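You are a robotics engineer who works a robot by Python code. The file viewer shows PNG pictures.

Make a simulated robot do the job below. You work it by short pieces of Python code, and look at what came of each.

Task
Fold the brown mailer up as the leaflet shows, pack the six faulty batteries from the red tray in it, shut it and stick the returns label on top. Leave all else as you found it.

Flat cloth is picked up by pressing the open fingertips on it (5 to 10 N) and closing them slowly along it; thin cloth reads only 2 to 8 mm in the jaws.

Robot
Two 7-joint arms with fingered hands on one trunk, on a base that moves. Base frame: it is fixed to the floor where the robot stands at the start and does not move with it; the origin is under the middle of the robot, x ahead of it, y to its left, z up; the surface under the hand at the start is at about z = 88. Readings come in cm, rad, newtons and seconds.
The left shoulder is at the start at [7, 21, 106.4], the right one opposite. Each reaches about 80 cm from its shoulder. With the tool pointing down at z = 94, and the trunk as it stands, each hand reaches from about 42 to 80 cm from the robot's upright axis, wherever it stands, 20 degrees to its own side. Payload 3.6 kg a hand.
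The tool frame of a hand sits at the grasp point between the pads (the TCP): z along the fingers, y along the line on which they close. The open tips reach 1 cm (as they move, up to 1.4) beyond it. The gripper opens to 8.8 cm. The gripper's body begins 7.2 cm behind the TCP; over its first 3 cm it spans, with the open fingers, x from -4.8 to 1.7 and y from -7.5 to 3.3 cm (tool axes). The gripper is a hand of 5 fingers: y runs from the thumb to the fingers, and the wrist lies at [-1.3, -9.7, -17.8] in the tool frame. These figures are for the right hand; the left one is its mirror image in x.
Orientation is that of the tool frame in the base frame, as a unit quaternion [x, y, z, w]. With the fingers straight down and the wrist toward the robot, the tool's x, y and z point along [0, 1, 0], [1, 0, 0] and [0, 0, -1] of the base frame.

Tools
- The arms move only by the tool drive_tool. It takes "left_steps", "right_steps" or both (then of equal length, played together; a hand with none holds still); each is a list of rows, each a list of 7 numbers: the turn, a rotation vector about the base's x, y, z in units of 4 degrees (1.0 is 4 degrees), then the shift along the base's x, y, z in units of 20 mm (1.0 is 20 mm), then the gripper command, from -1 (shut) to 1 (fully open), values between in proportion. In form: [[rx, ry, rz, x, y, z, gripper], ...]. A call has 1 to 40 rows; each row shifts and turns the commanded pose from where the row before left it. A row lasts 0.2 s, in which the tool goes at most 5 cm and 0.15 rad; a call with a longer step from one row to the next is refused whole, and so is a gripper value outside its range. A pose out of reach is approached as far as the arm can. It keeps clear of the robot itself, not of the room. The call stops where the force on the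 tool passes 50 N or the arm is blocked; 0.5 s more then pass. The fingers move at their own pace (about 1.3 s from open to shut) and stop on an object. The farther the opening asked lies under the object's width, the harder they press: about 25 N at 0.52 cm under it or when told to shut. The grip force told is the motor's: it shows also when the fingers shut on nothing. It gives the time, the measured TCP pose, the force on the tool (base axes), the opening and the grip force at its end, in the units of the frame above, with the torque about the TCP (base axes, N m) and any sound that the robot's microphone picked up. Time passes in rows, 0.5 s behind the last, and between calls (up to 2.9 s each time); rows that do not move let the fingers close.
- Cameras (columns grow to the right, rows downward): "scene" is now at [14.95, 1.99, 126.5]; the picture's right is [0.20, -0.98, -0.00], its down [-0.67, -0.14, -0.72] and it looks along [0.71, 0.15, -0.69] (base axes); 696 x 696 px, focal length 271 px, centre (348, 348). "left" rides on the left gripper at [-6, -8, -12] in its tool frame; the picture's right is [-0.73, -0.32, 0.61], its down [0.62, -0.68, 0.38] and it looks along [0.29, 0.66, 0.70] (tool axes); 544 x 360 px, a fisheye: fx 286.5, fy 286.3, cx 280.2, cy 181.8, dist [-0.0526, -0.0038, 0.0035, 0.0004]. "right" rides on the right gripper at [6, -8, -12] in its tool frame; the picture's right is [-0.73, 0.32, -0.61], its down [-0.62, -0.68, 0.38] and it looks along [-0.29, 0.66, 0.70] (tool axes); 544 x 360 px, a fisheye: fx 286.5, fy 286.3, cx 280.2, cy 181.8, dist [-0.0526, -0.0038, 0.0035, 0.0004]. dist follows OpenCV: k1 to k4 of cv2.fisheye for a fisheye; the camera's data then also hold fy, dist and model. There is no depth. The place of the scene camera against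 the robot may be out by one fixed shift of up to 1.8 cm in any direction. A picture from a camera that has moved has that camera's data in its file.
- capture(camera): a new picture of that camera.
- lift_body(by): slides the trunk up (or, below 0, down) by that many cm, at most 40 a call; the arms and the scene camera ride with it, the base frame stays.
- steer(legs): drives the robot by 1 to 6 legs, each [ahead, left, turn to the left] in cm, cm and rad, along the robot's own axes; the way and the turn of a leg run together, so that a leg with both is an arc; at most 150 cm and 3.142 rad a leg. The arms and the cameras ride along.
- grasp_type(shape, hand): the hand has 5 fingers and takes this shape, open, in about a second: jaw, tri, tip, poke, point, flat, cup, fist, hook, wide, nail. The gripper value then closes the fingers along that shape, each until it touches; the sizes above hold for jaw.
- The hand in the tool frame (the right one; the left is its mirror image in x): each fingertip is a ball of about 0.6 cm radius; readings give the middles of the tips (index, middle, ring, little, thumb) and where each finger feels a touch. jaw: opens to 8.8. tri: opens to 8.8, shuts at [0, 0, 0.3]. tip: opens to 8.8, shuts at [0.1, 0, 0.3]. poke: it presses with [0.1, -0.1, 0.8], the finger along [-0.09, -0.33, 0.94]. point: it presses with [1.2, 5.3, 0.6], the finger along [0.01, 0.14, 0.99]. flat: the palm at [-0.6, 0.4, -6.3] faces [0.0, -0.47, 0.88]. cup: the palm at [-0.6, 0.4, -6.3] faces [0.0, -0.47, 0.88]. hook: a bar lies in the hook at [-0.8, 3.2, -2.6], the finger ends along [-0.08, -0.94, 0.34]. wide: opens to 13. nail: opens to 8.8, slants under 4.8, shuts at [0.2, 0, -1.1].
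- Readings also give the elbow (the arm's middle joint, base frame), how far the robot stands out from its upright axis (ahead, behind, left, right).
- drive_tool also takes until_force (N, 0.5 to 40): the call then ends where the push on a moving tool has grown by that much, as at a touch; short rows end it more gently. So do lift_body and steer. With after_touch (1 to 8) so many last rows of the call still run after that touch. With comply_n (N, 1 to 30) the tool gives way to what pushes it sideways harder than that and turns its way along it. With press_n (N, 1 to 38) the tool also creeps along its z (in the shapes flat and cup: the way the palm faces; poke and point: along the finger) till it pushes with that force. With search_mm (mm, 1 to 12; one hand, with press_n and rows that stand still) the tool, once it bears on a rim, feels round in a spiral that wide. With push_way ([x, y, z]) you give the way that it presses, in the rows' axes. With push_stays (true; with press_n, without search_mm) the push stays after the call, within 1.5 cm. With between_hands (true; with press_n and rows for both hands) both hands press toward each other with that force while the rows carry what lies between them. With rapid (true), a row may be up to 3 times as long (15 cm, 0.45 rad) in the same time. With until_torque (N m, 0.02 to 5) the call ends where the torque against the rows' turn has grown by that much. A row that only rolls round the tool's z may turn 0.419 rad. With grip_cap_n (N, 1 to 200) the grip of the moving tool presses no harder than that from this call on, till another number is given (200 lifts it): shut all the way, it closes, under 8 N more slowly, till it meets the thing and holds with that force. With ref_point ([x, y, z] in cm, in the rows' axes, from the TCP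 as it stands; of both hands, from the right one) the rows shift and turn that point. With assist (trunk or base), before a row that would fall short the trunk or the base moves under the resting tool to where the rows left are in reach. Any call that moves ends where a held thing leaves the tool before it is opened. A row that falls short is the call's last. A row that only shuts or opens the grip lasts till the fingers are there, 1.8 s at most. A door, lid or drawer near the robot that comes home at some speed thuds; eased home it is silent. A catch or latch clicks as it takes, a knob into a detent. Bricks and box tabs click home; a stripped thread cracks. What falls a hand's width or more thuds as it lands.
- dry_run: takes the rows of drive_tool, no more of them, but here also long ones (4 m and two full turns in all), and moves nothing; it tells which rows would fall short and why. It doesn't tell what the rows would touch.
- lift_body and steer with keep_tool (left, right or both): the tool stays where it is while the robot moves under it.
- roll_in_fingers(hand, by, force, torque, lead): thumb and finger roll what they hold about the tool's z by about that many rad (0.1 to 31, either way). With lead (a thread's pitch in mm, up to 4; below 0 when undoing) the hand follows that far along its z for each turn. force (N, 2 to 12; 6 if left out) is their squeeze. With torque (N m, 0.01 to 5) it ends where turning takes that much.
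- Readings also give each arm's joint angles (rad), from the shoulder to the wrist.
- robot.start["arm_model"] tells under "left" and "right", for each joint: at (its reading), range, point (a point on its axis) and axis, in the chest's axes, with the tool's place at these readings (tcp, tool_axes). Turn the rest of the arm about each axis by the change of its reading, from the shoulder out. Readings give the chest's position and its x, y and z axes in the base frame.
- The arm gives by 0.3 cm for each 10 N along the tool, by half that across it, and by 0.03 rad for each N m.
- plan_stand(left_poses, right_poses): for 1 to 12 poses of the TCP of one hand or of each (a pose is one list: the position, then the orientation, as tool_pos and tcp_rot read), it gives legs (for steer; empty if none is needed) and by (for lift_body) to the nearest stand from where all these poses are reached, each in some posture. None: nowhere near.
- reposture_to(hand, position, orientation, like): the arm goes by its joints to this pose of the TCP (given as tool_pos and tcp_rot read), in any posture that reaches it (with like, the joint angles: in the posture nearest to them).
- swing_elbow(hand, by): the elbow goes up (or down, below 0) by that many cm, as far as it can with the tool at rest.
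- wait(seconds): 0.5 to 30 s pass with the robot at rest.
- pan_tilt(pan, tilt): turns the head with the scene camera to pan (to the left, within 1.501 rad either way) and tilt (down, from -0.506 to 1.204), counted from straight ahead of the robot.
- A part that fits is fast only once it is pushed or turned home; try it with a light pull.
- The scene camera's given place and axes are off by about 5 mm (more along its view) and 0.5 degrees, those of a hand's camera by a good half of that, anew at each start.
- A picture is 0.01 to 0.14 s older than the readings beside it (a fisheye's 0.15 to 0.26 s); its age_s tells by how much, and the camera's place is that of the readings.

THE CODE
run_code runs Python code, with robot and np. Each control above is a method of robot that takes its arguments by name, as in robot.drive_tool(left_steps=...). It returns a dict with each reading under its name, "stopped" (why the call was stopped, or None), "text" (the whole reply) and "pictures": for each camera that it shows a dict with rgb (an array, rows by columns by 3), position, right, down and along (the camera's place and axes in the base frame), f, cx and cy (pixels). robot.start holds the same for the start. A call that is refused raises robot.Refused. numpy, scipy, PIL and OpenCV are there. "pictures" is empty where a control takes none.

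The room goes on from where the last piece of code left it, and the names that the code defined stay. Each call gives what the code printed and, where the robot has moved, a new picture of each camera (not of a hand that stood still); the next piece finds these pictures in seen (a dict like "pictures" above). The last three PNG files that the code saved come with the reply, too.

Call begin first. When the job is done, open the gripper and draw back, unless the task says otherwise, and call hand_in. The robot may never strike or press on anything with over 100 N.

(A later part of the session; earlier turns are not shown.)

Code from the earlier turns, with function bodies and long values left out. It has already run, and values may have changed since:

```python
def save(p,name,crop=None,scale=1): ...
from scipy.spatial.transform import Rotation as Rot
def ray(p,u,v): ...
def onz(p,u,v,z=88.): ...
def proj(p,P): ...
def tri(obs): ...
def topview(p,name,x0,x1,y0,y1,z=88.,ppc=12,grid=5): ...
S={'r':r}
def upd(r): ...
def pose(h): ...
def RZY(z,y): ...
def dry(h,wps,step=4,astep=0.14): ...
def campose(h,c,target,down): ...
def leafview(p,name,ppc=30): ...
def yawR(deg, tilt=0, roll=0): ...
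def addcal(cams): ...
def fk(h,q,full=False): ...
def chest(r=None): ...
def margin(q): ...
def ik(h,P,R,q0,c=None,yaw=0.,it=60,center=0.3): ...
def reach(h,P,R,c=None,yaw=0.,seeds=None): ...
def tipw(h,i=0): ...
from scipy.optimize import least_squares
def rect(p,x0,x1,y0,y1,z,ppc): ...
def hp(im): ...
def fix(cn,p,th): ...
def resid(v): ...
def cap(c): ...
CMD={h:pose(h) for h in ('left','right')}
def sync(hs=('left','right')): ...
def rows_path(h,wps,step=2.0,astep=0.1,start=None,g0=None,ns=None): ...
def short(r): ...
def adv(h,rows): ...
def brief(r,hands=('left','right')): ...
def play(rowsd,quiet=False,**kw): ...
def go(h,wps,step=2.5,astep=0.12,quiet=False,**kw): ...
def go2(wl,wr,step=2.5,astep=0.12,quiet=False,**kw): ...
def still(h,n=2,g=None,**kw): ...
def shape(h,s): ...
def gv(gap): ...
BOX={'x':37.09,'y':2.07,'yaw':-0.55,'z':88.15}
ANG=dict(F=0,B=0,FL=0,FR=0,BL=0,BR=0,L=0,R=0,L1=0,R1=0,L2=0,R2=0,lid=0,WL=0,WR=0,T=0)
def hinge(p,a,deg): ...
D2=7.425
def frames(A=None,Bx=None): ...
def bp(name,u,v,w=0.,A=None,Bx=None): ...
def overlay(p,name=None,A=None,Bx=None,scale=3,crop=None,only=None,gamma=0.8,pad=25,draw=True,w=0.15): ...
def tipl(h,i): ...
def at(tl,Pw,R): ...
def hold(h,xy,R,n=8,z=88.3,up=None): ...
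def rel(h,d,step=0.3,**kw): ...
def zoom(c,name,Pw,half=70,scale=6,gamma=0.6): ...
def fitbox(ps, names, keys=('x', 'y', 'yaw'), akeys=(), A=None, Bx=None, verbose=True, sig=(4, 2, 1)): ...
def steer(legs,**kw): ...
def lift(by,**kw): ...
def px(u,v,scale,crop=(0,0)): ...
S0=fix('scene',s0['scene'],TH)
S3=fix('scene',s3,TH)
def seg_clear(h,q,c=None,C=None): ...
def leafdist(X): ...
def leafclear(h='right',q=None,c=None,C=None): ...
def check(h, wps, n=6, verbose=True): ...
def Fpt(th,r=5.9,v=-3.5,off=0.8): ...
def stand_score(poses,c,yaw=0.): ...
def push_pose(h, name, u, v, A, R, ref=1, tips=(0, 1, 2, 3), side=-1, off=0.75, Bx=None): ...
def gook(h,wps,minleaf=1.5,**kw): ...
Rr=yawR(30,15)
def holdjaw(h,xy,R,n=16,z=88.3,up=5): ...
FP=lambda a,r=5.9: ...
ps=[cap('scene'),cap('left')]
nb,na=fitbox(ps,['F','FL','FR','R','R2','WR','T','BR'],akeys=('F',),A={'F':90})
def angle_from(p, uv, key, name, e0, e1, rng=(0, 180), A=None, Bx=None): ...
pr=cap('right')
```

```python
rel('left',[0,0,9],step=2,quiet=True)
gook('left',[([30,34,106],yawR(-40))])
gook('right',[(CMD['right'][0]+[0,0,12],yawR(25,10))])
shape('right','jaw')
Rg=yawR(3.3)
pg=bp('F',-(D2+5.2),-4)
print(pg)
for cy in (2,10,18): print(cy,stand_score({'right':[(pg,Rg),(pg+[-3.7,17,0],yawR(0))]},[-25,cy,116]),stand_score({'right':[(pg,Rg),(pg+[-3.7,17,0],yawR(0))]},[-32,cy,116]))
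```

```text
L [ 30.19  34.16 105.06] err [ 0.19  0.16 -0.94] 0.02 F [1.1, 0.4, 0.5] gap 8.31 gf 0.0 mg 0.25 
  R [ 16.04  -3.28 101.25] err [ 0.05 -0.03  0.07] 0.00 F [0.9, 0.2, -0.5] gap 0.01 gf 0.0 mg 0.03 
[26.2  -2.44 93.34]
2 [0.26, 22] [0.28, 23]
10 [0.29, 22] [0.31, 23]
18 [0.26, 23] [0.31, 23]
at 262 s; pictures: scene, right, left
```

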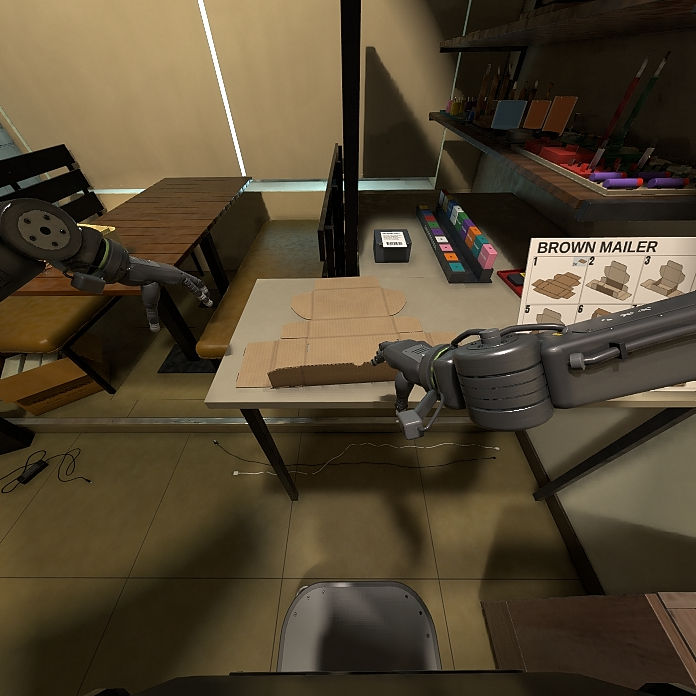

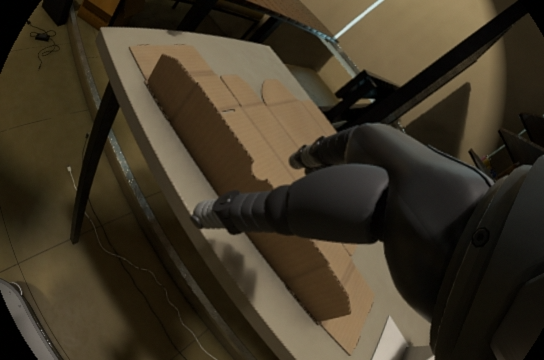

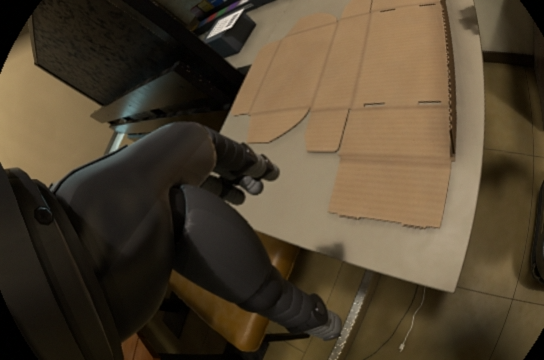

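```python
gook('right',[([22,-3,103],yawR(15,5))])
steer([[-4,10,0]])
gook('right',[(pg+[0,0,7],Rg,gv(5))])
ps=[cap('scene'),cap('left'),cap('right')]
nb,na=fitbox(ps,['L','L2','R','R2','WR','WL','T','BR','BL','lid','B'],sig=(2,1));BOX.update(nb)
pg=bp('F',-(D2+5.2),-4);Rg=yawR(BOX['yaw'])
gook('right',[(pg,Rg)],step=1.2)
r=still('right',3,-1,grip_cap_n=15);print(r['right_fingertips'])
overlay(cap('right'),'b.png',scale=2);
```

```text
R [ 22.01  -3.11 103.  ] err [ 0.01 -0.11  0.  ] 0.00 F [-0.2, 0.5, -0.3] gap 8.35 gf 0.1 mg 0.28 
steer None [-29.35, 12.12, -0.001] [-28.87, 11.86, 116.48]
  R [ 26.16  -2.52 100.44] err [-0.04 -0.08  0.1 ] 0.00 F [-0.1, -0.5, -0.5] gap 5.0 gf 0.0 mg 0.36 
fit {'x': 33.81, 'y': 2.06, 'yaw': 3.12} {} 1.932
  R [26.33 -2.39 93.23] err [-0.01 -0.04 -0.11] 0.01 F [-0.3, 0.8, 0.1] gap 5.0 gf 0.1 mg 0.44 
  R [26.33 -2.39 93.23] err [-0.01 -0.04 -0.11] 0.01 F [0.3, 0.2, 0.4] gap 0.0 gf 14.9 mg 0.44 ('touch', [[0.98, -0.22, 0.39], [-0.88, -0.3, 0.29], [-2.31, -0.24, 0.07], None, [0.18, -0.62, 0.18]])
[[1.04, 0.0, 0.39], [-0.97, 0.15, 0.31], [-2.33, 0.12, 0.1], [-3.65, 0.11, -1.08], [0.1, -0.88, 0.3]]
b.png crop (0, 0, 544, 360) scale 2
at 272 s; pictures: scene, right, left, b.png
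```

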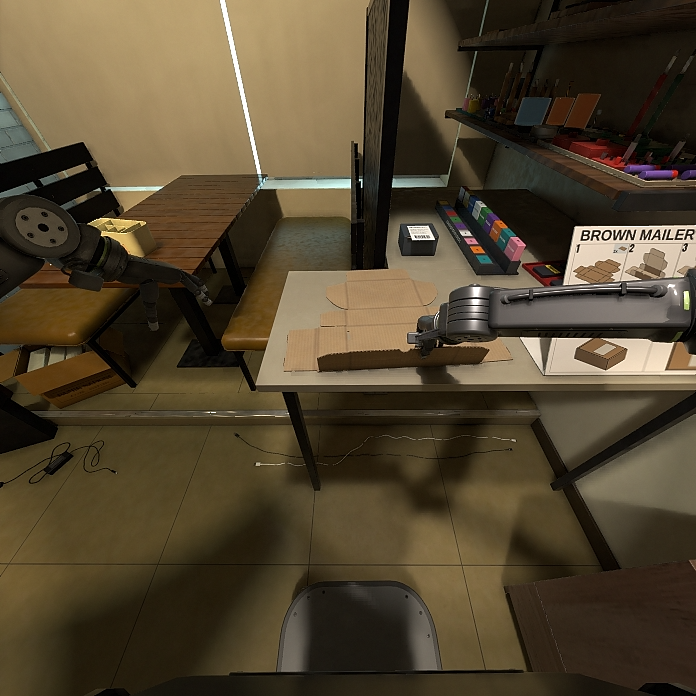

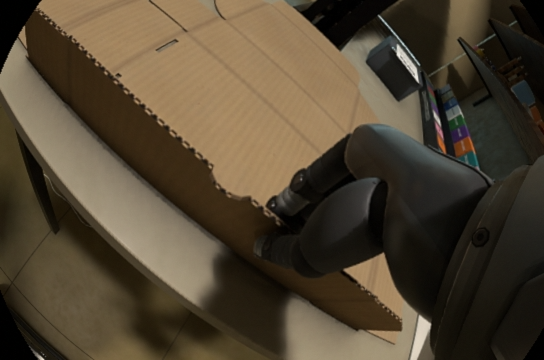

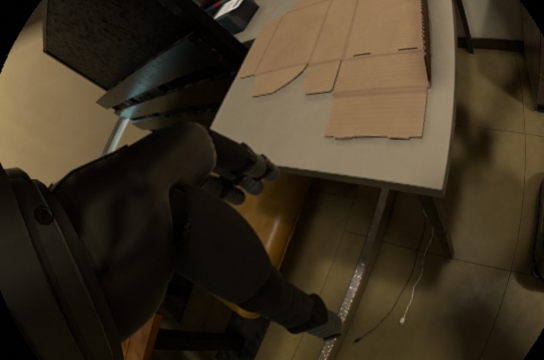

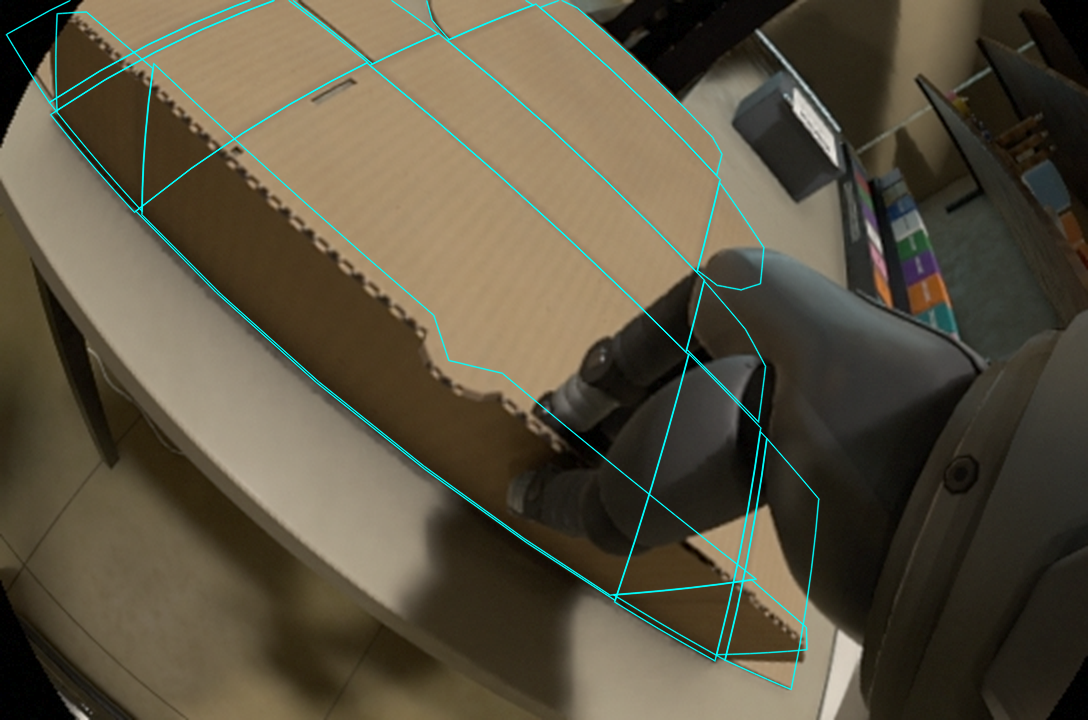

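```python
def carry(h,x,y,yaw,dz=0.05,step=1.0):
    P,R=CMD[h];dR=Rot.from_euler('z',yaw-BOX['yaw'],degrees=True)
    P1=np.array([x,y,0])+dR.apply(P-np.array([BOX['x'],BOX['y'],0]))+[0,0,dz]
    gook(h,[(P1,dR*R)],step=step,astep=0.05);BOX.update(x=x,y=y,yaw=yaw)
carry('right',30,19,-0.5)
still('right',2,gv(4),quiet=True)
rel('right',[0,0,8],step=2)
upd(robot.pan_tilt(pan=0.1,tilt=0.75))
ps=[cap('scene'),cap('left'),cap('right')]
nb,na=fitbox(ps,['L','L2','R','R2','WR','WL','T','BR','BL','lid','B'],sig=(3,2,1));BOX.update(nb)
overlay(ps[0],'a.png',scale=4);overlay(ps[1],'b.png',scale=2);overlay(ps[2],'c.png',scale=2);
```

```text
R [22.25 15.27 93.42] err [-0.02  0.2   0.03] 0.01 F [-0.2, -0.1, 0.9] gap 0.0 gf 14.8 mg 0.19 ('touch', [[0.71, 0.02, 0.36], [-0.81, -0.31, 0.34], [-2.05, -0.7, -0.07], None, [0.02, -0.56, 0.21]])
  R [ 22.21  15.12 101.43] err [-0.06  0.05  0.04] 0.00 F [0.8, 0.5, -0.4] gap 3.98 gf 0.1 mg 0.18 
fit {'x': 36.22, 'y': 17.32, 'yaw': 2.17} {} 1.503
a.png crop (220, 257, 494, 402) scale 4
b.png crop (0, 0, 544, 360) scale 2
c.png crop (0, 0, 544, 360) scale 2
at 280 s; pictures: scene, right, a.png, b.png, c.png
```

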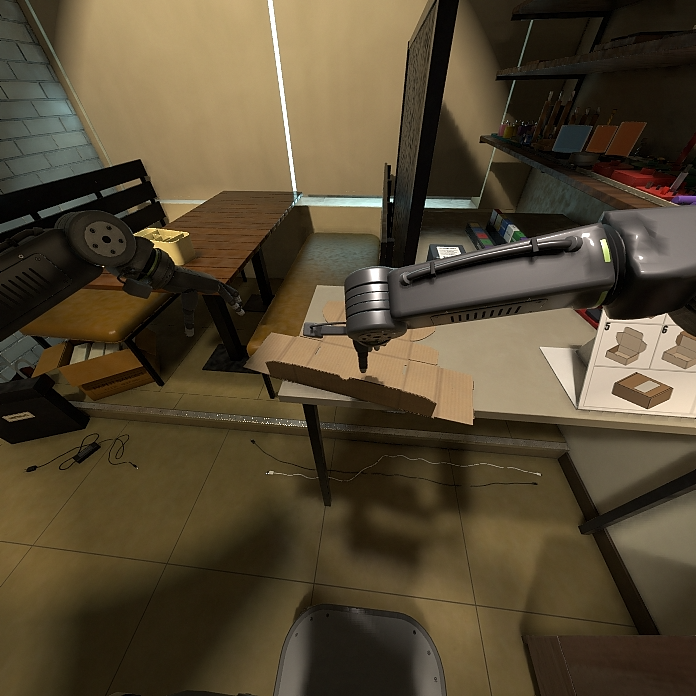

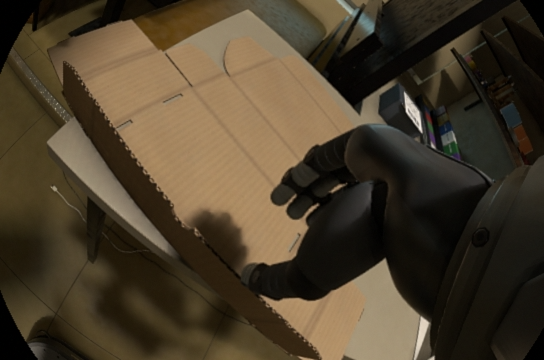

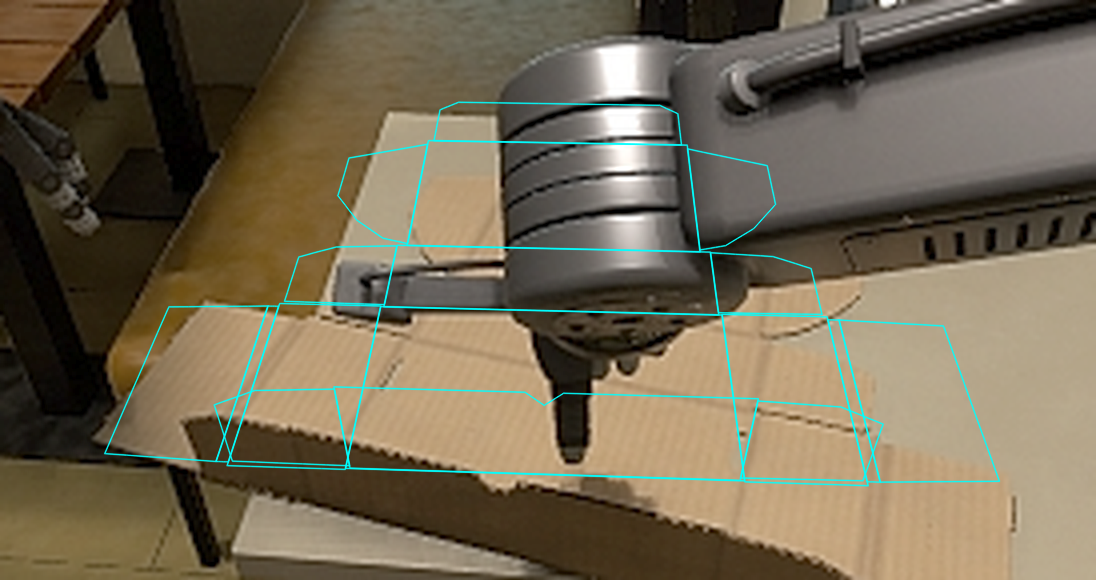

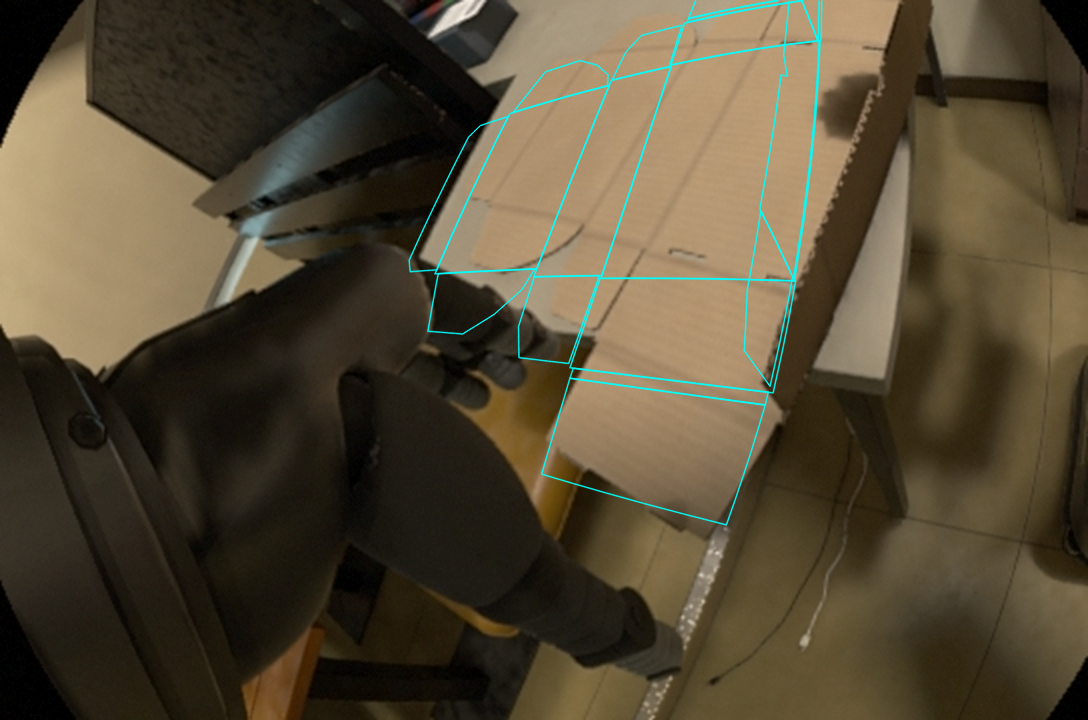

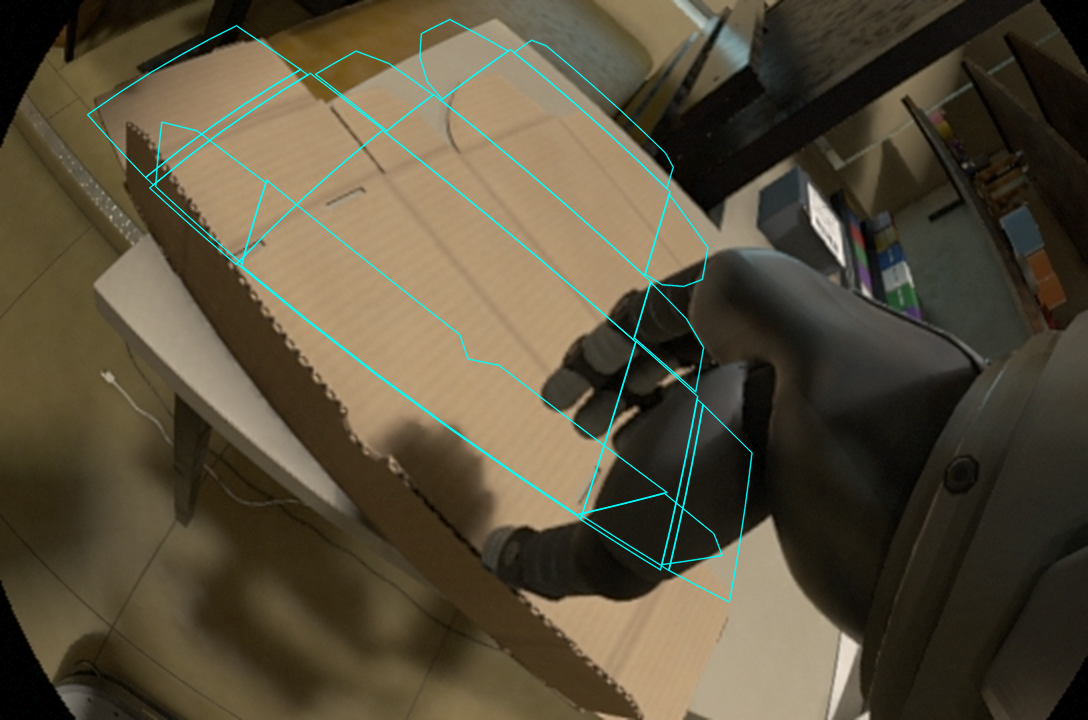

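```python
FLAT=['L','L2','R','R2','WR','WL','T','BR','BL','lid','B']
nb,na=fitbox(ps,FLAT,sig=(2,1),Bx=dict(x=30.7,y=17.3,yaw=-13));BOX.update(nb)
ANG['F']=85
overlay(ps[0],'a.png',scale=4);overlay(ps[1],'b.png',scale=2);overlay(ps[2],'c.png',scale=2);
```

```text
fit {'x': 30.26, 'y': 17.35, 'yaw': -13.11} {} 2.022
a.png crop (217, 264, 496, 450) scale 4
b.png crop (0, 0, 544, 360) scale 2
c.png crop (0, 0, 544, 360) scale 2
at 280 s; pictures: a.png, b.png, c.png
```

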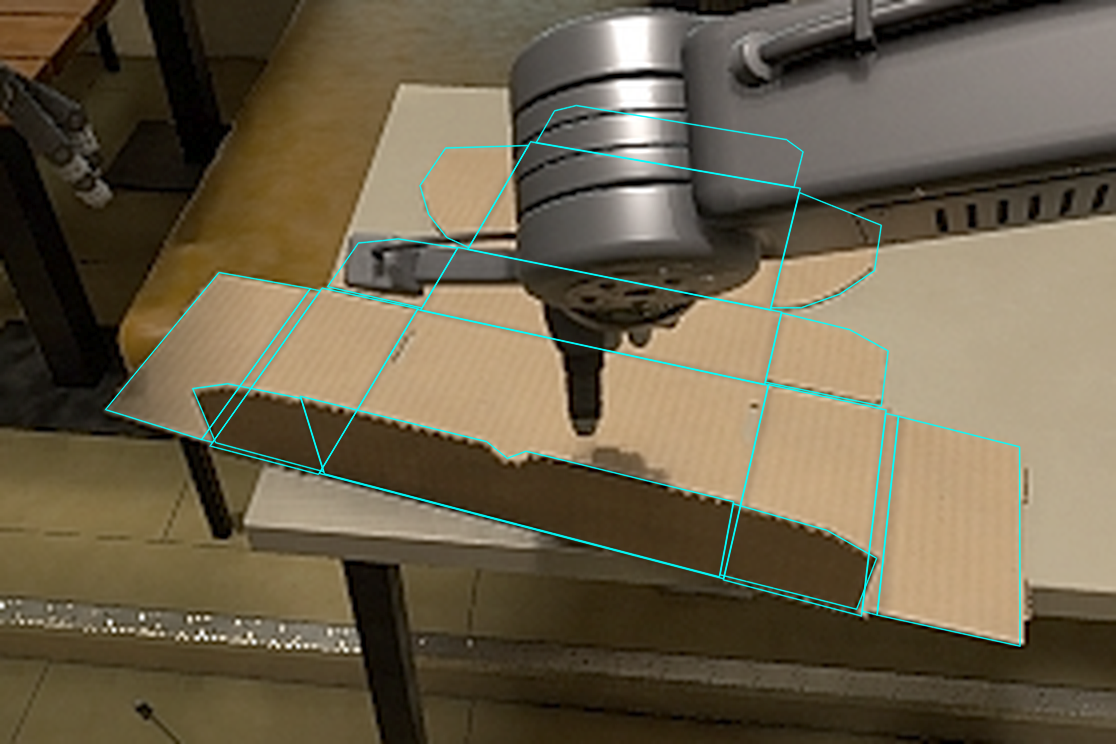

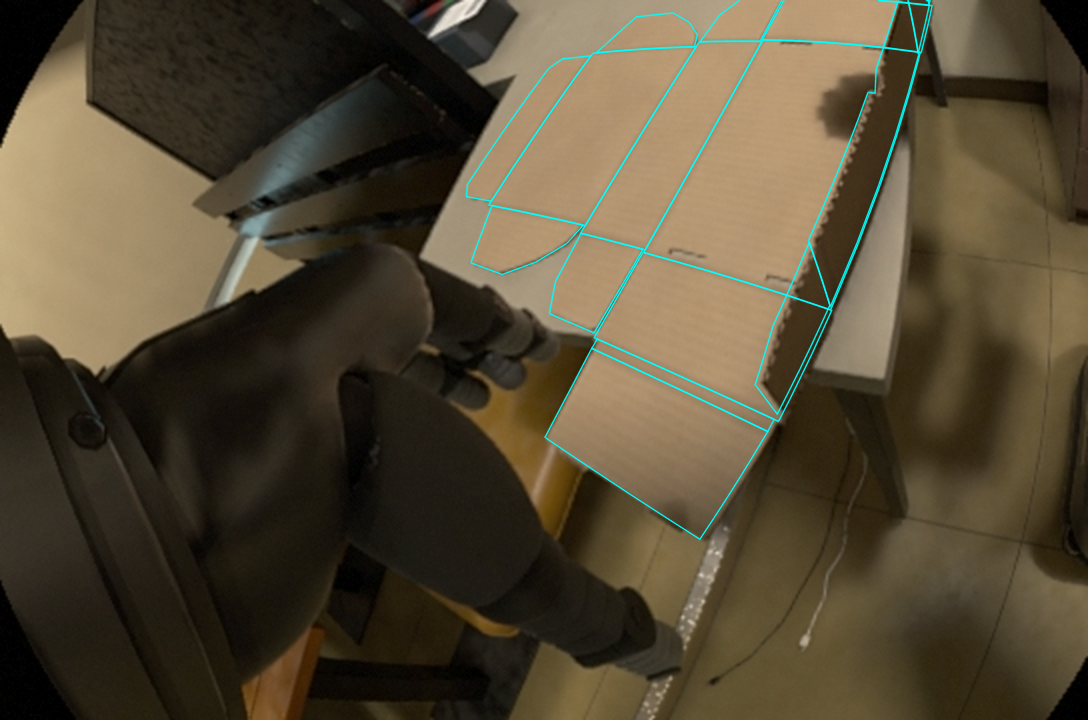

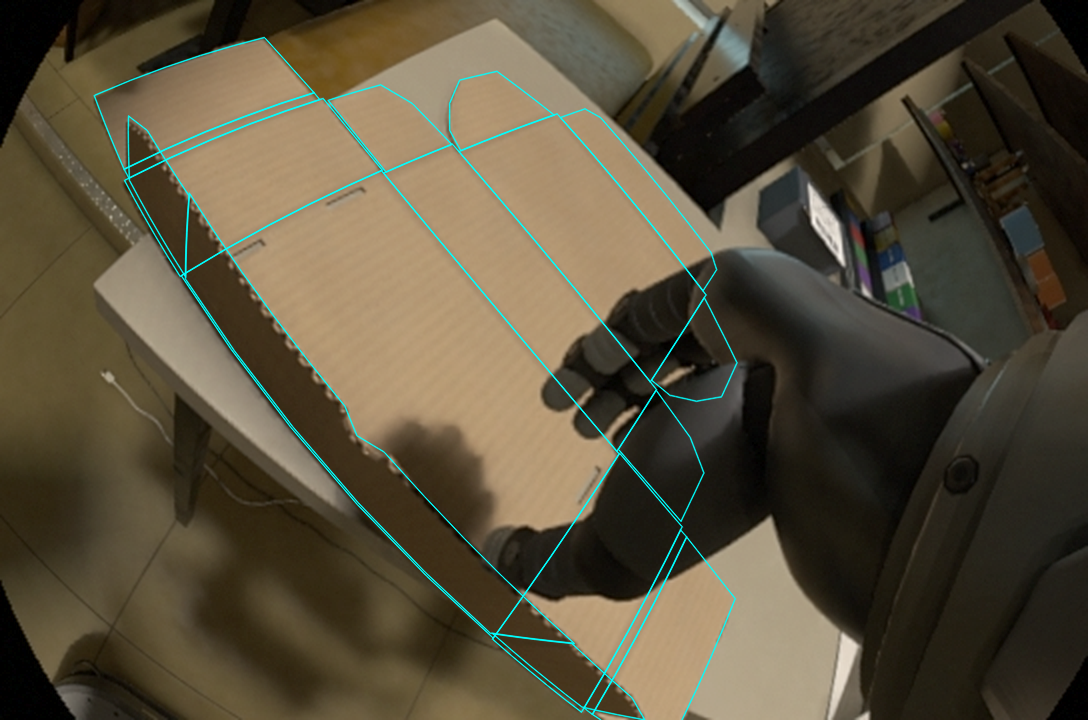

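```python
def grab_front(h='right',v=-3.5,capn=25,r=5.0):
    pg=bp('F',-(D2+r),v);Rg=yawR(BOX['yaw']);pg=pg+Rg.apply([0,0.25,0])
    gook(h,[(pg+[0,0,7],Rg,gv(4.5))],quiet=True);gook(h,[(pg,Rg)],step=1.2,quiet=True)
    return still(h,3,-1,grip_cap_n=capn)
gook('left',[([30,40,108],yawR(-40))])
grab_front()
carry('right',33.5,19.5,10);carry('right',34,20,30)
ps=[cap('scene'),cap('left'),cap('right')]
nb,na=fitbox(ps,FLAT,sig=(4,2,1),Bx=dict(x=34,y=19,yaw=21));
overlay(ps[0],'a.png',scale=4,Bx=nb);overlay(ps[1],'b.png',scale=2,Bx=nb);
```

```text
L [ 29.95  39.95 108.01] err [-0.05 -0.05  0.01] 0.00 F [1.0, -0.1, -0.3] gap 8.31 gf 0.1 mg 0.21 
  R [22.07 15.74 93.17] err [0.02 0.07 0.04] 0.00 F [-0.2, 0.2, 0.0] gap 0.0 gf 25.2 mg 0.20 ('touch', [[0.47, -0.11, 0.3], [-0.83, -0.24, 0.28], [-2.38, -0.34, 0.1], [-3.6, -0.52, -1.02], [0.01, -0.4, 0.23]])
  R [26.72 14.85 93.24] err [0.11 0.12 0.06] 0.00 F [-0.7, 0.1, -0.4] gap 0.0 gf 24.9 mg 0.44 ('touch', [[0.58, 0.03, 0.4], [-0.71, -0.28, 0.23], [-2.07, -0.68, -0.05], None, [0.12, -0.35, 0.16]])
  R [29.24 13.33 93.39] err [0.08 0.17 0.16] 0.00 F [-0.7, -0.5, -0.1] gap 0.0 gf 24.8 mg 0.51 ('touch', [[0.61, 0.09, 0.48], [-0.81, -0.36, 0.21], [-2.06, -0.73, -0.09], None, [0.08, -0.31, 0.17]])
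fit {'x': 33.86, 'y': 25.3, 'yaw': 11.93} {} 2.036
a.png crop (182, 258, 460, 415) scale 4
b.png crop (0, 0, 544, 360) scale 2
at 292 s; pictures: scene, right, left, a.png, b.png
```

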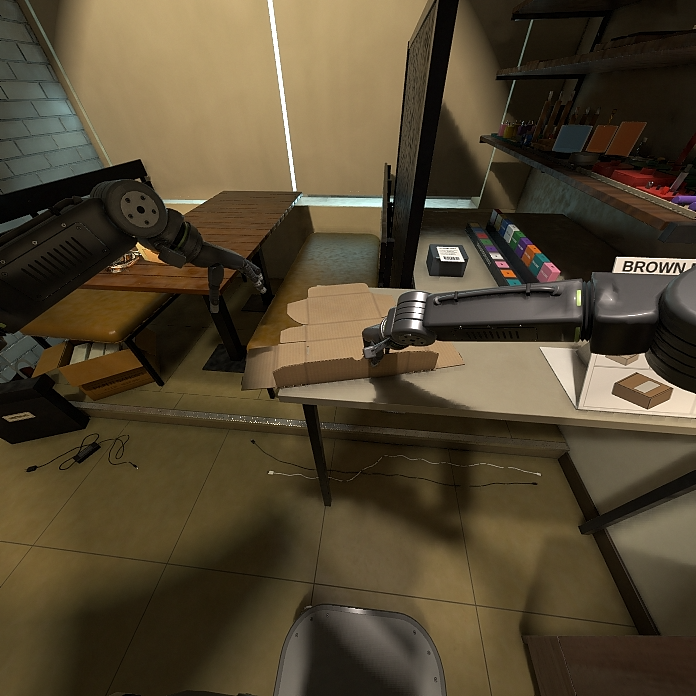

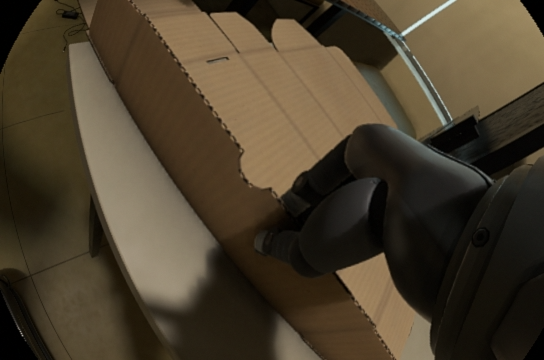

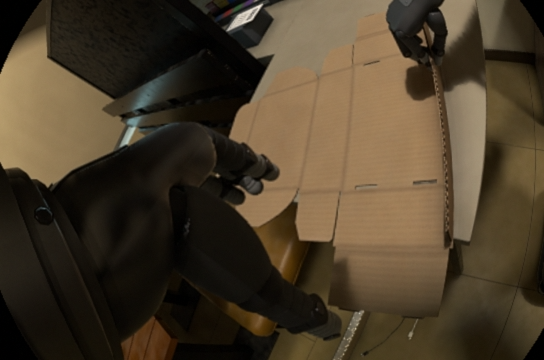

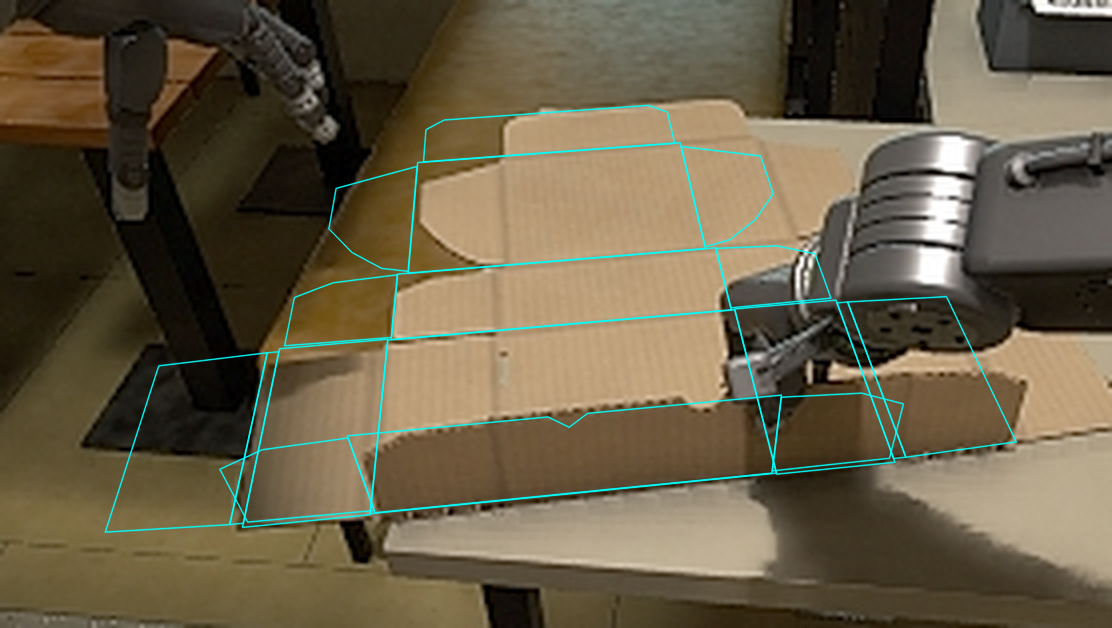

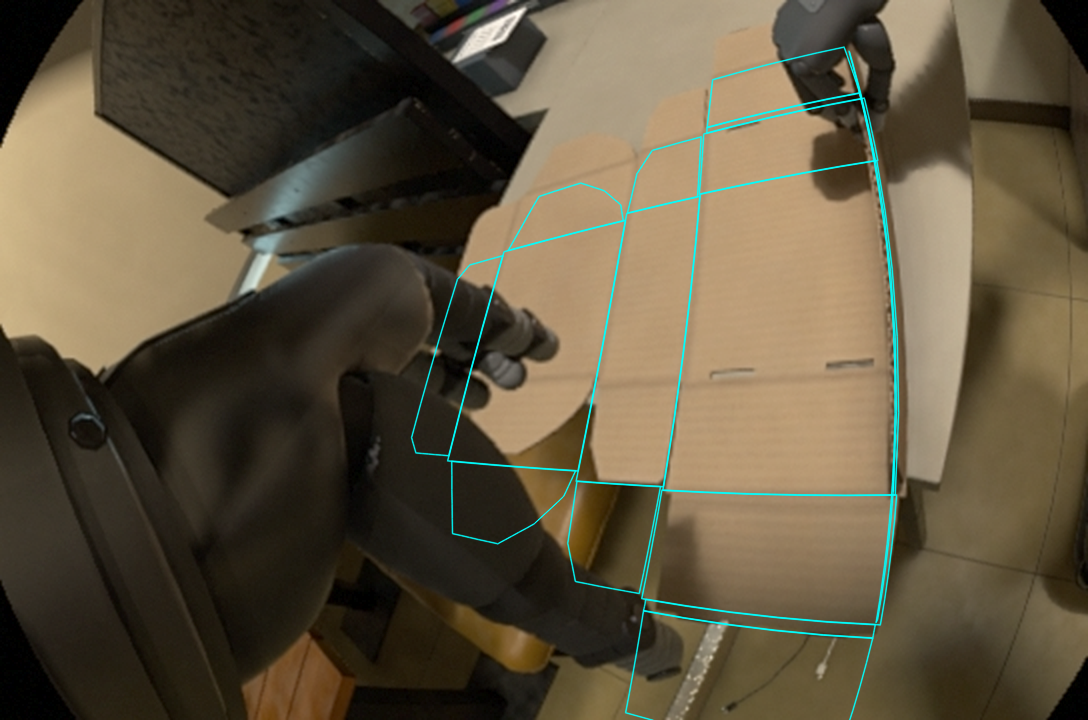

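```python
nb,na=fitbox(ps,FLAT,sig=(2,1),Bx=dict(x=35.3,y=18.2,yaw=12));BOX.update(nb)
carry('right',35,21,22)
still('right',2,gv(5),quiet=True)
rel('right',[0,0,8],step=2)
gook('right',[([24,2,106],yawR(40))])
ps=[cap('scene'),cap('left'),cap('right')]
nb,na=fitbox(ps,FLAT,sig=(3,2,1),Bx=dict(yaw=19));BOX.update(nb)
overlay(ps[0],'a.png',scale=4);overlay(ps[1],'b.png',scale=2);
```

```text
fit {'x': 35.35, 'y': 18.29, 'yaw': 12.43} {} 2.122
  R [29.82 15.12 93.31] err [0.07 0.2  0.03] 0.01 F [-0.2, 0.4, -0.3] gap 0.0 gf 25.0 mg 0.53 ('touch', [[0.57, 0.1, 0.37], [-0.84, -0.29, 0.25], [-2.22, -0.8, -0.07], None, [0.06, -0.42, 0.15]])
  R [ 29.89  15.14 101.25] err [ 0.14  0.22 -0.03] 0.01 F [0.3, 0.7, -0.2] gap 4.94 gf 0.1 mg 0.61 
  R [ 24.03   2.13 106.03] err [0.03 0.13 0.03] 0.00 F [-0.1, 0.2, -0.5] gap 4.94 gf 0.0 mg 0.58 
fit {'x': 56.76, 'y': 34.48, 'yaw': -9.9} {} 1.991
a.png crop (194, 229, 418, 356) scale 4
b.png crop (0, 0, 544, 360) scale 2
at 298 s; pictures: scene, right, a.png, b.png
```

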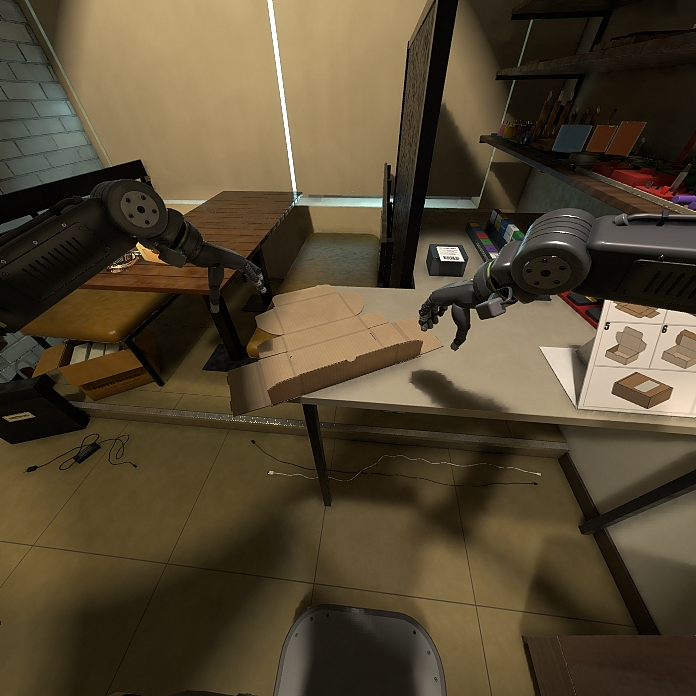

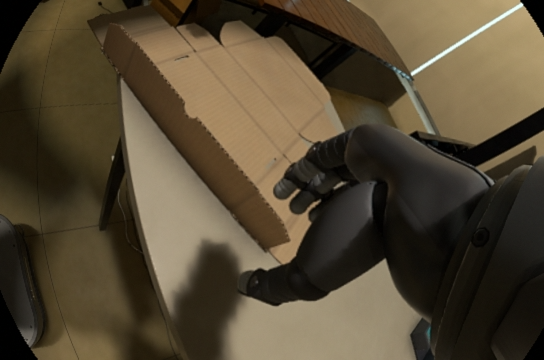

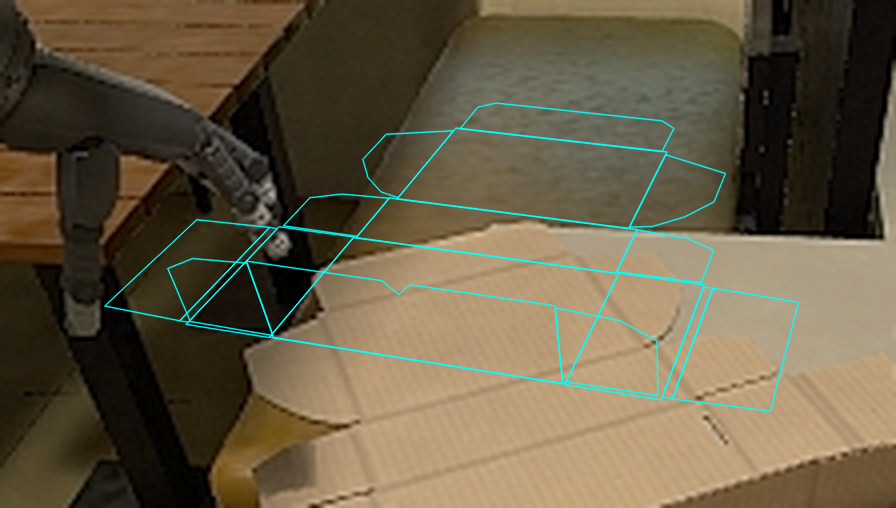

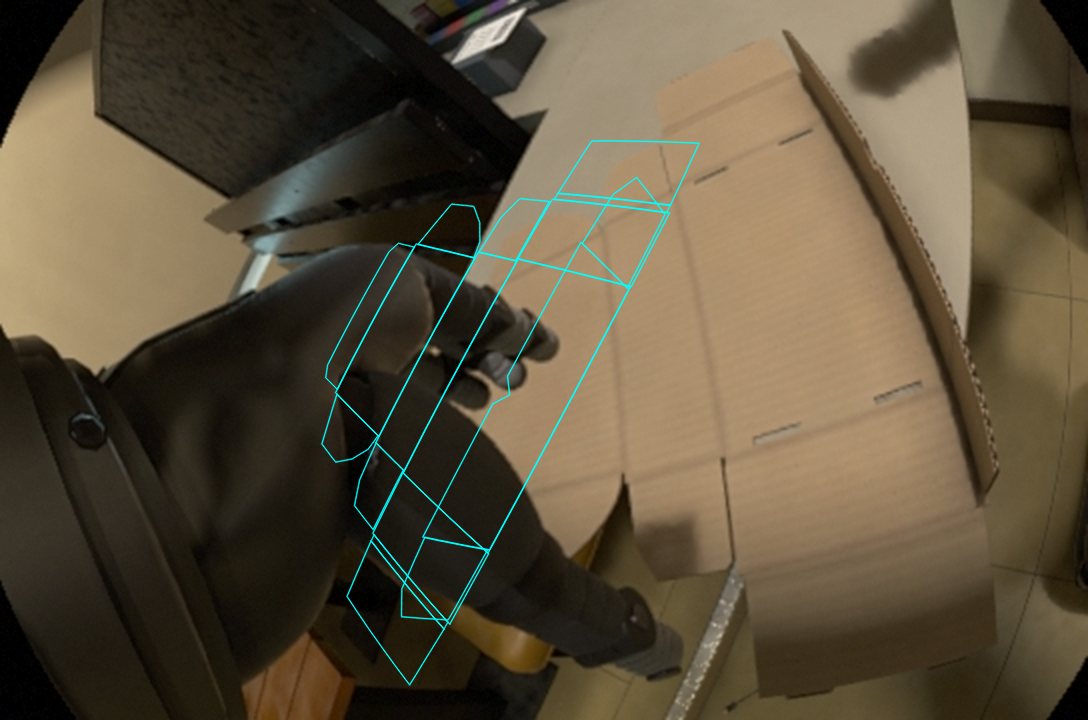

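```python
def pickfit(picks,keys=('x','y','yaw'),akeys=(),Bx=None,A=None):
    # picks: (picture,(col,row),panel,u,v)
    Bx={**BOX,**(Bx or {})};A={**ANG,**(A or {})}
    def f(v):
        T=frames({**A,**dict(zip(akeys,v[len(keys):]))},{**Bx,**dict(zip(keys,v))});o=[]
        for p,uv,n,a,b in picks:
            X=(T[n]@np.array([a,b,0.1,1]))[:3];o+=list(np.cross(X-p['position'],ray(p,*uv)))
        return o
    s=least_squares(f,[Bx[k] for k in keys]+[A[k] for k in akeys])
    nb={k:round(float(x),2) for k,x in zip(keys,s.x)};na={k:round(float(x),1) for k,x in zip(akeys,s.x[len(keys):])}
    print('pickfit',nb,na,'res',np.linalg.norm(np.reshape(s.fun,(-1,3)),axis=1));return nb,na
SL=3.87;SV=11.2
nb,_=pickfit([(ps[1],px(711,176,2),'base',SL,-SV),(ps[1],px(796,137,2),'base',-SL,-SV),(ps[1],px(777,433,2),'base',SL,SV),(ps[1],px(898,393,2),'base',-SL,SV)],Bx=dict(x=35,y=21,yaw=25));BOX.update(nb)
def refine(ps,names,akeys=(),sig=(1.5,1),lim=1.2):
    nb,na=fitbox(ps,names,akeys=akeys,sig=sig)
    if abs(nb['x']-BOX['x'])<lim and abs(nb['y']-BOX['y'])<lim and abs(nb['yaw']-BOX['yaw'])<3*lim: BOX.update(nb);ANG.update(na)
    else: print('fit rejected')
refine(ps,FLAT)
overlay(ps[0],'a.png',scale=4);overlay(ps[1],'b.png',scale=2);
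```

```text
pickfit {'x': 34.36, 'y': 21.55, 'yaw': 28.2} {} res [0.12 0.13 0.05 0.09]
fit {'x': 34.42, 'y': 21.53, 'yaw': 28.18} {} 2.12
a.png crop (201, 258, 467, 440) scale 4
b.png crop (0, 0, 544, 360) scale 2
at 298 s; pictures: a.png, b.png
```

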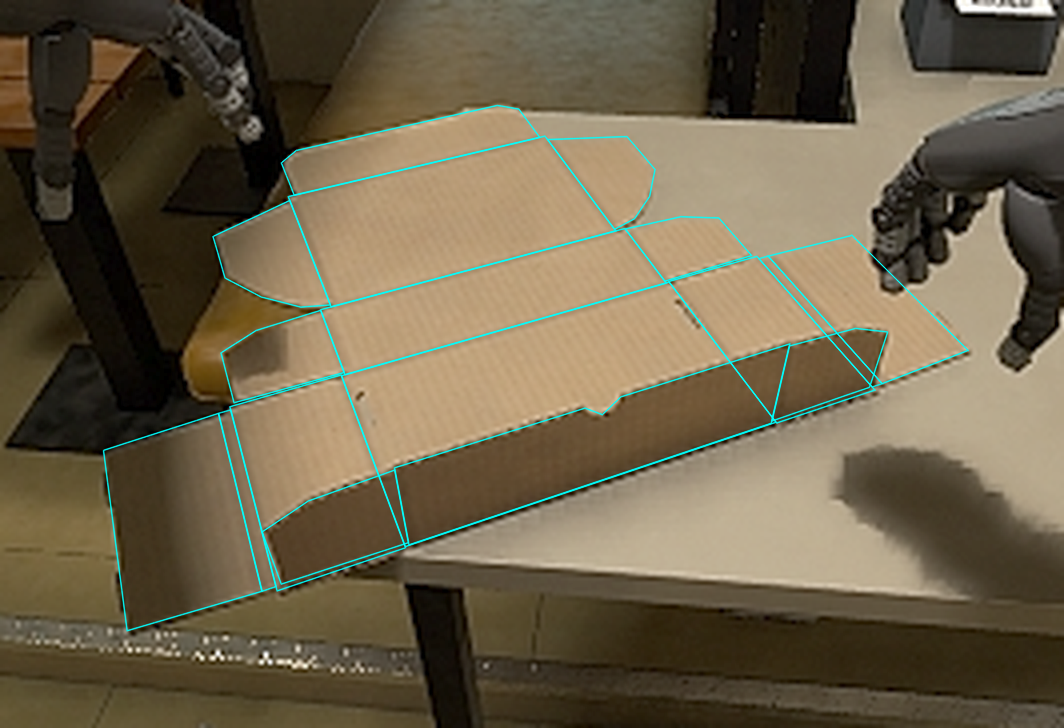

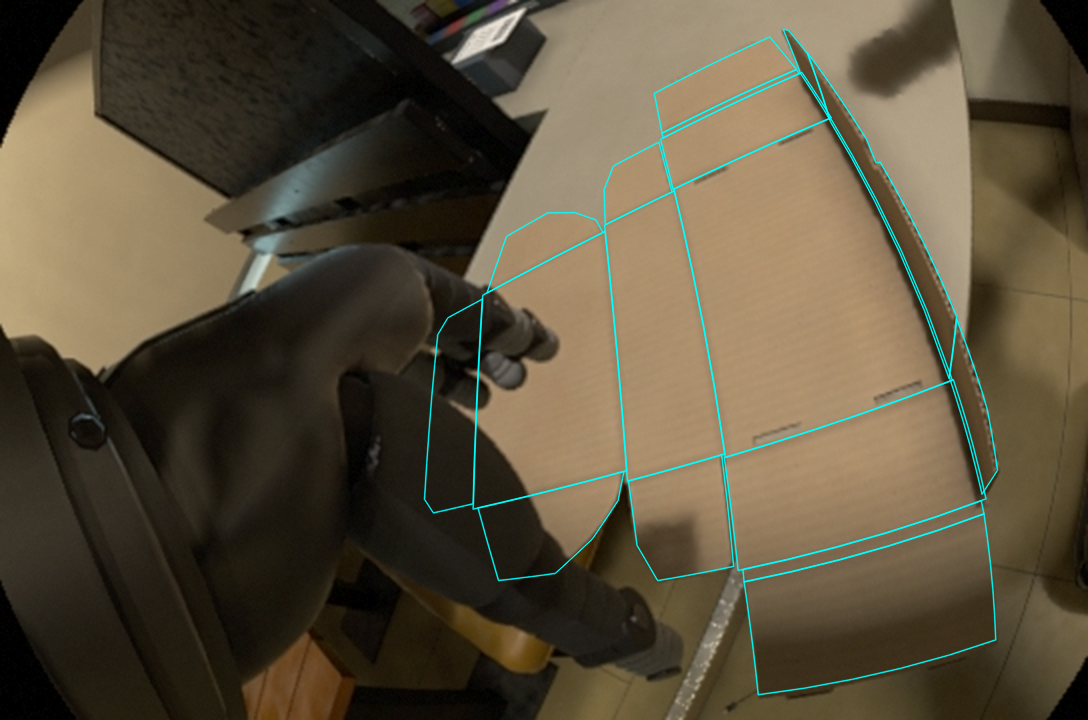

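```python
shape('left','flat');still('left',2,quiet=True);print(S['r']['left_fingertips'])
by=BOX['yaw']
Rl=yawR(by-105,22)
def BPp(a,v=5.5,u=17.3,d=None):
    d=min(8,a/4) if d is None else d
    return push_pose('left','lid',u,v,{'B':a,'lid':d},Rl,ref=0,tips=(0,1,2,4),off=0.75)
Rh=yawR(by+10,8);ph=bp('base',-1.5,2)+[0,0,1]
L=[(BPp(0,9)+[0,6,-4],Rl),(BPp(0,9),Rl),(BPp(45),Rl),(BPp(90),Rl),(BPp(118),Rl)]
print([x[0] for x in L])
for c in [(-20,20),(-14,20),(-8,20),(-14,28),(-8,28),(-14,12)]:
    print(c,[(cz,stand_score({'left':L,'right':[(ph,Rh)]},[c[0],c[1],cz])) for cz in (106,116,124)])
```

```text
[[-0.98, 7.91, -1.7], [0.89, 8.91, -1.63], [2.81, 8.11, -1.95], [4.58, 6.41, -3.15], [-3.39, 4.81, -3.91]]
[array([44.85, 50.38, 77.97]), array([44.85, 44.38, 81.97]), array([45.36, 40.68, 89.42]), array([39.18, 37.37, 93.73]), array([34.37, 34.79, 92.91])]
(-20, 20) [(106, [-0.19, 0.59, 19]), (116, [-0.24, 0.63, 20]), (124, [-6.78, 0.71, 22])]
(-14, 20) [(106, [0.1, 0.39, 16]), (116, [-6.7, 0.46, 16]), (124, [-6.76, 0.56, 17])]
(-8, 20) [(106, [0.26, 0.18, 14]), (116, [0.22, 0.26, 13]), (124, [0.01, 0.4, 14])]
(-14, 28) [(106, [0.31, 0.28, 18]), (116, [0.25, 0.35, 19]), (124, [-0.09, 0.49, 21])]
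(-8, 28) [(106, [0.35, 0.06, 15]), (116, [0.42, 0.14, 15]), (124, [0.34, 0.29, 17])]
(-14, 12) [(106, [-6.43, 0.51, 15]), (116, [-0.23, 0.48, 15]), (124, [-0.33, 0.5, 16])]
at 300 s; pictures: scene, left
```

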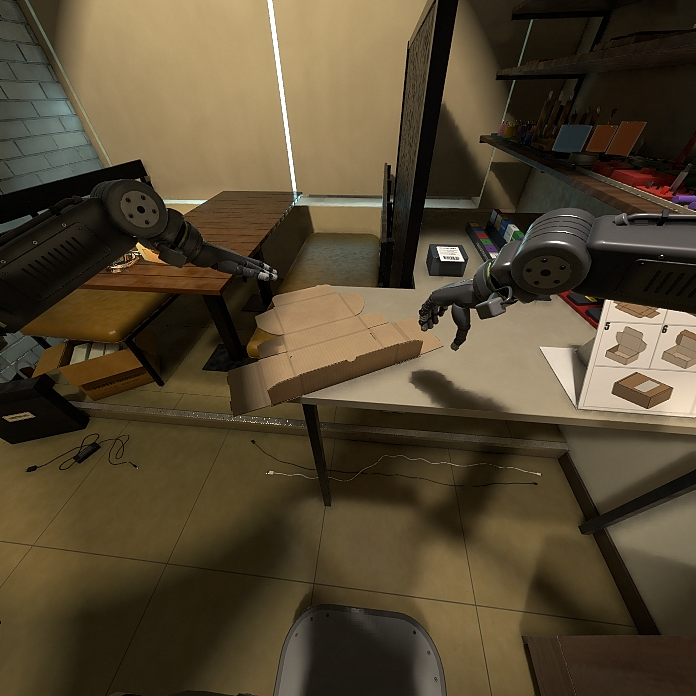

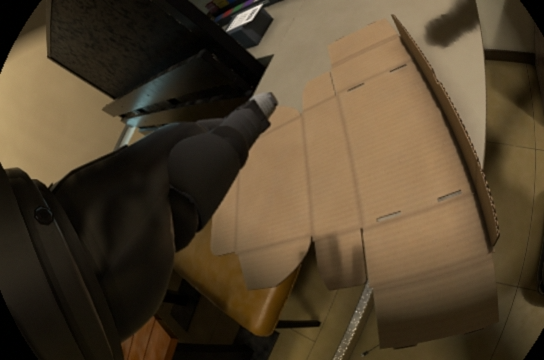

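```python
print('brown table corner',tri([(S0,160,302),(S3,138,296)]),'seat corner',tri([(S0,208,368),(S3,186,356)]))
steer([[18,16,0]]);lift(-2)
upd(robot.pan_tilt(pan=0.0,tilt=0.8))
shape('right','jaw')
gook('right',[(ph+[0,0,9],Rh,-1)]);still('right',2,-1,grip_cap_n=8)
gook('right',[(ph+[0,0,0.8],Rh)],step=1.5)
r=still('right',6,press_n=18,push_stays=True,push_way=[0,0,-1]);print(r['right_fingertips'])
ps=[cap('scene'),cap('left'),cap('right')]
overlay(ps[0],'a.png',scale=3);overlay(ps[2],'b.png',scale=2);
```

```text
brown table corner (array([72.59, 74.35, 80.37]), array([0.28, 0.28])) seat corner (array([69.91, 66.87, 54.56]), array([0.12, 0.12]))
steer None [-11.52, 27.72, -0.0] [-10.93, 28.05, 116.47]
lift None [-10.82, 28.1, 114.36]
  R [32.23 22.51 98.16] err [ 0.08 -0.07  0.01] 0.01 F [-0.4, -0.5, -0.6] gap 3.99 gf 0.0 mg 0.16 
  R [32.23 22.52 98.16] err [ 0.08 -0.06  0.01] 0.01 F [-0.5, 0.4, -0.2] gap 1.19 gf 0.1 mg 0.16 
  R [32.3  22.7  89.83] err [ 0.15  0.12 -0.12] 0.01 F [0.0, 0.6, -0.1] gap 0.0 gf 7.9 mg 0.21 
  R [32.19 22.68 89.29] err [0. 0. 0.] 0.00 F [-4.4, -3.3, 18.4] gap 0.0 gf 7.7 mg 0.22 ('touch', [None, None, None, None, [0.24, -0.29, 0.73]])
[[0.61, 0.36, 0.35], [-0.89, 0.22, 0.29], [-2.26, 0.29, 0.06], [-3.63, 0.42, -0.95], [-0.01, -0.07, 0.09]]
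a.png crop (223, 272, 534, 530) scale 3
b.png crop (0, 0, 544, 360) scale 2
at 312 s; pictures: scene, right, left, a.png, b.png
```

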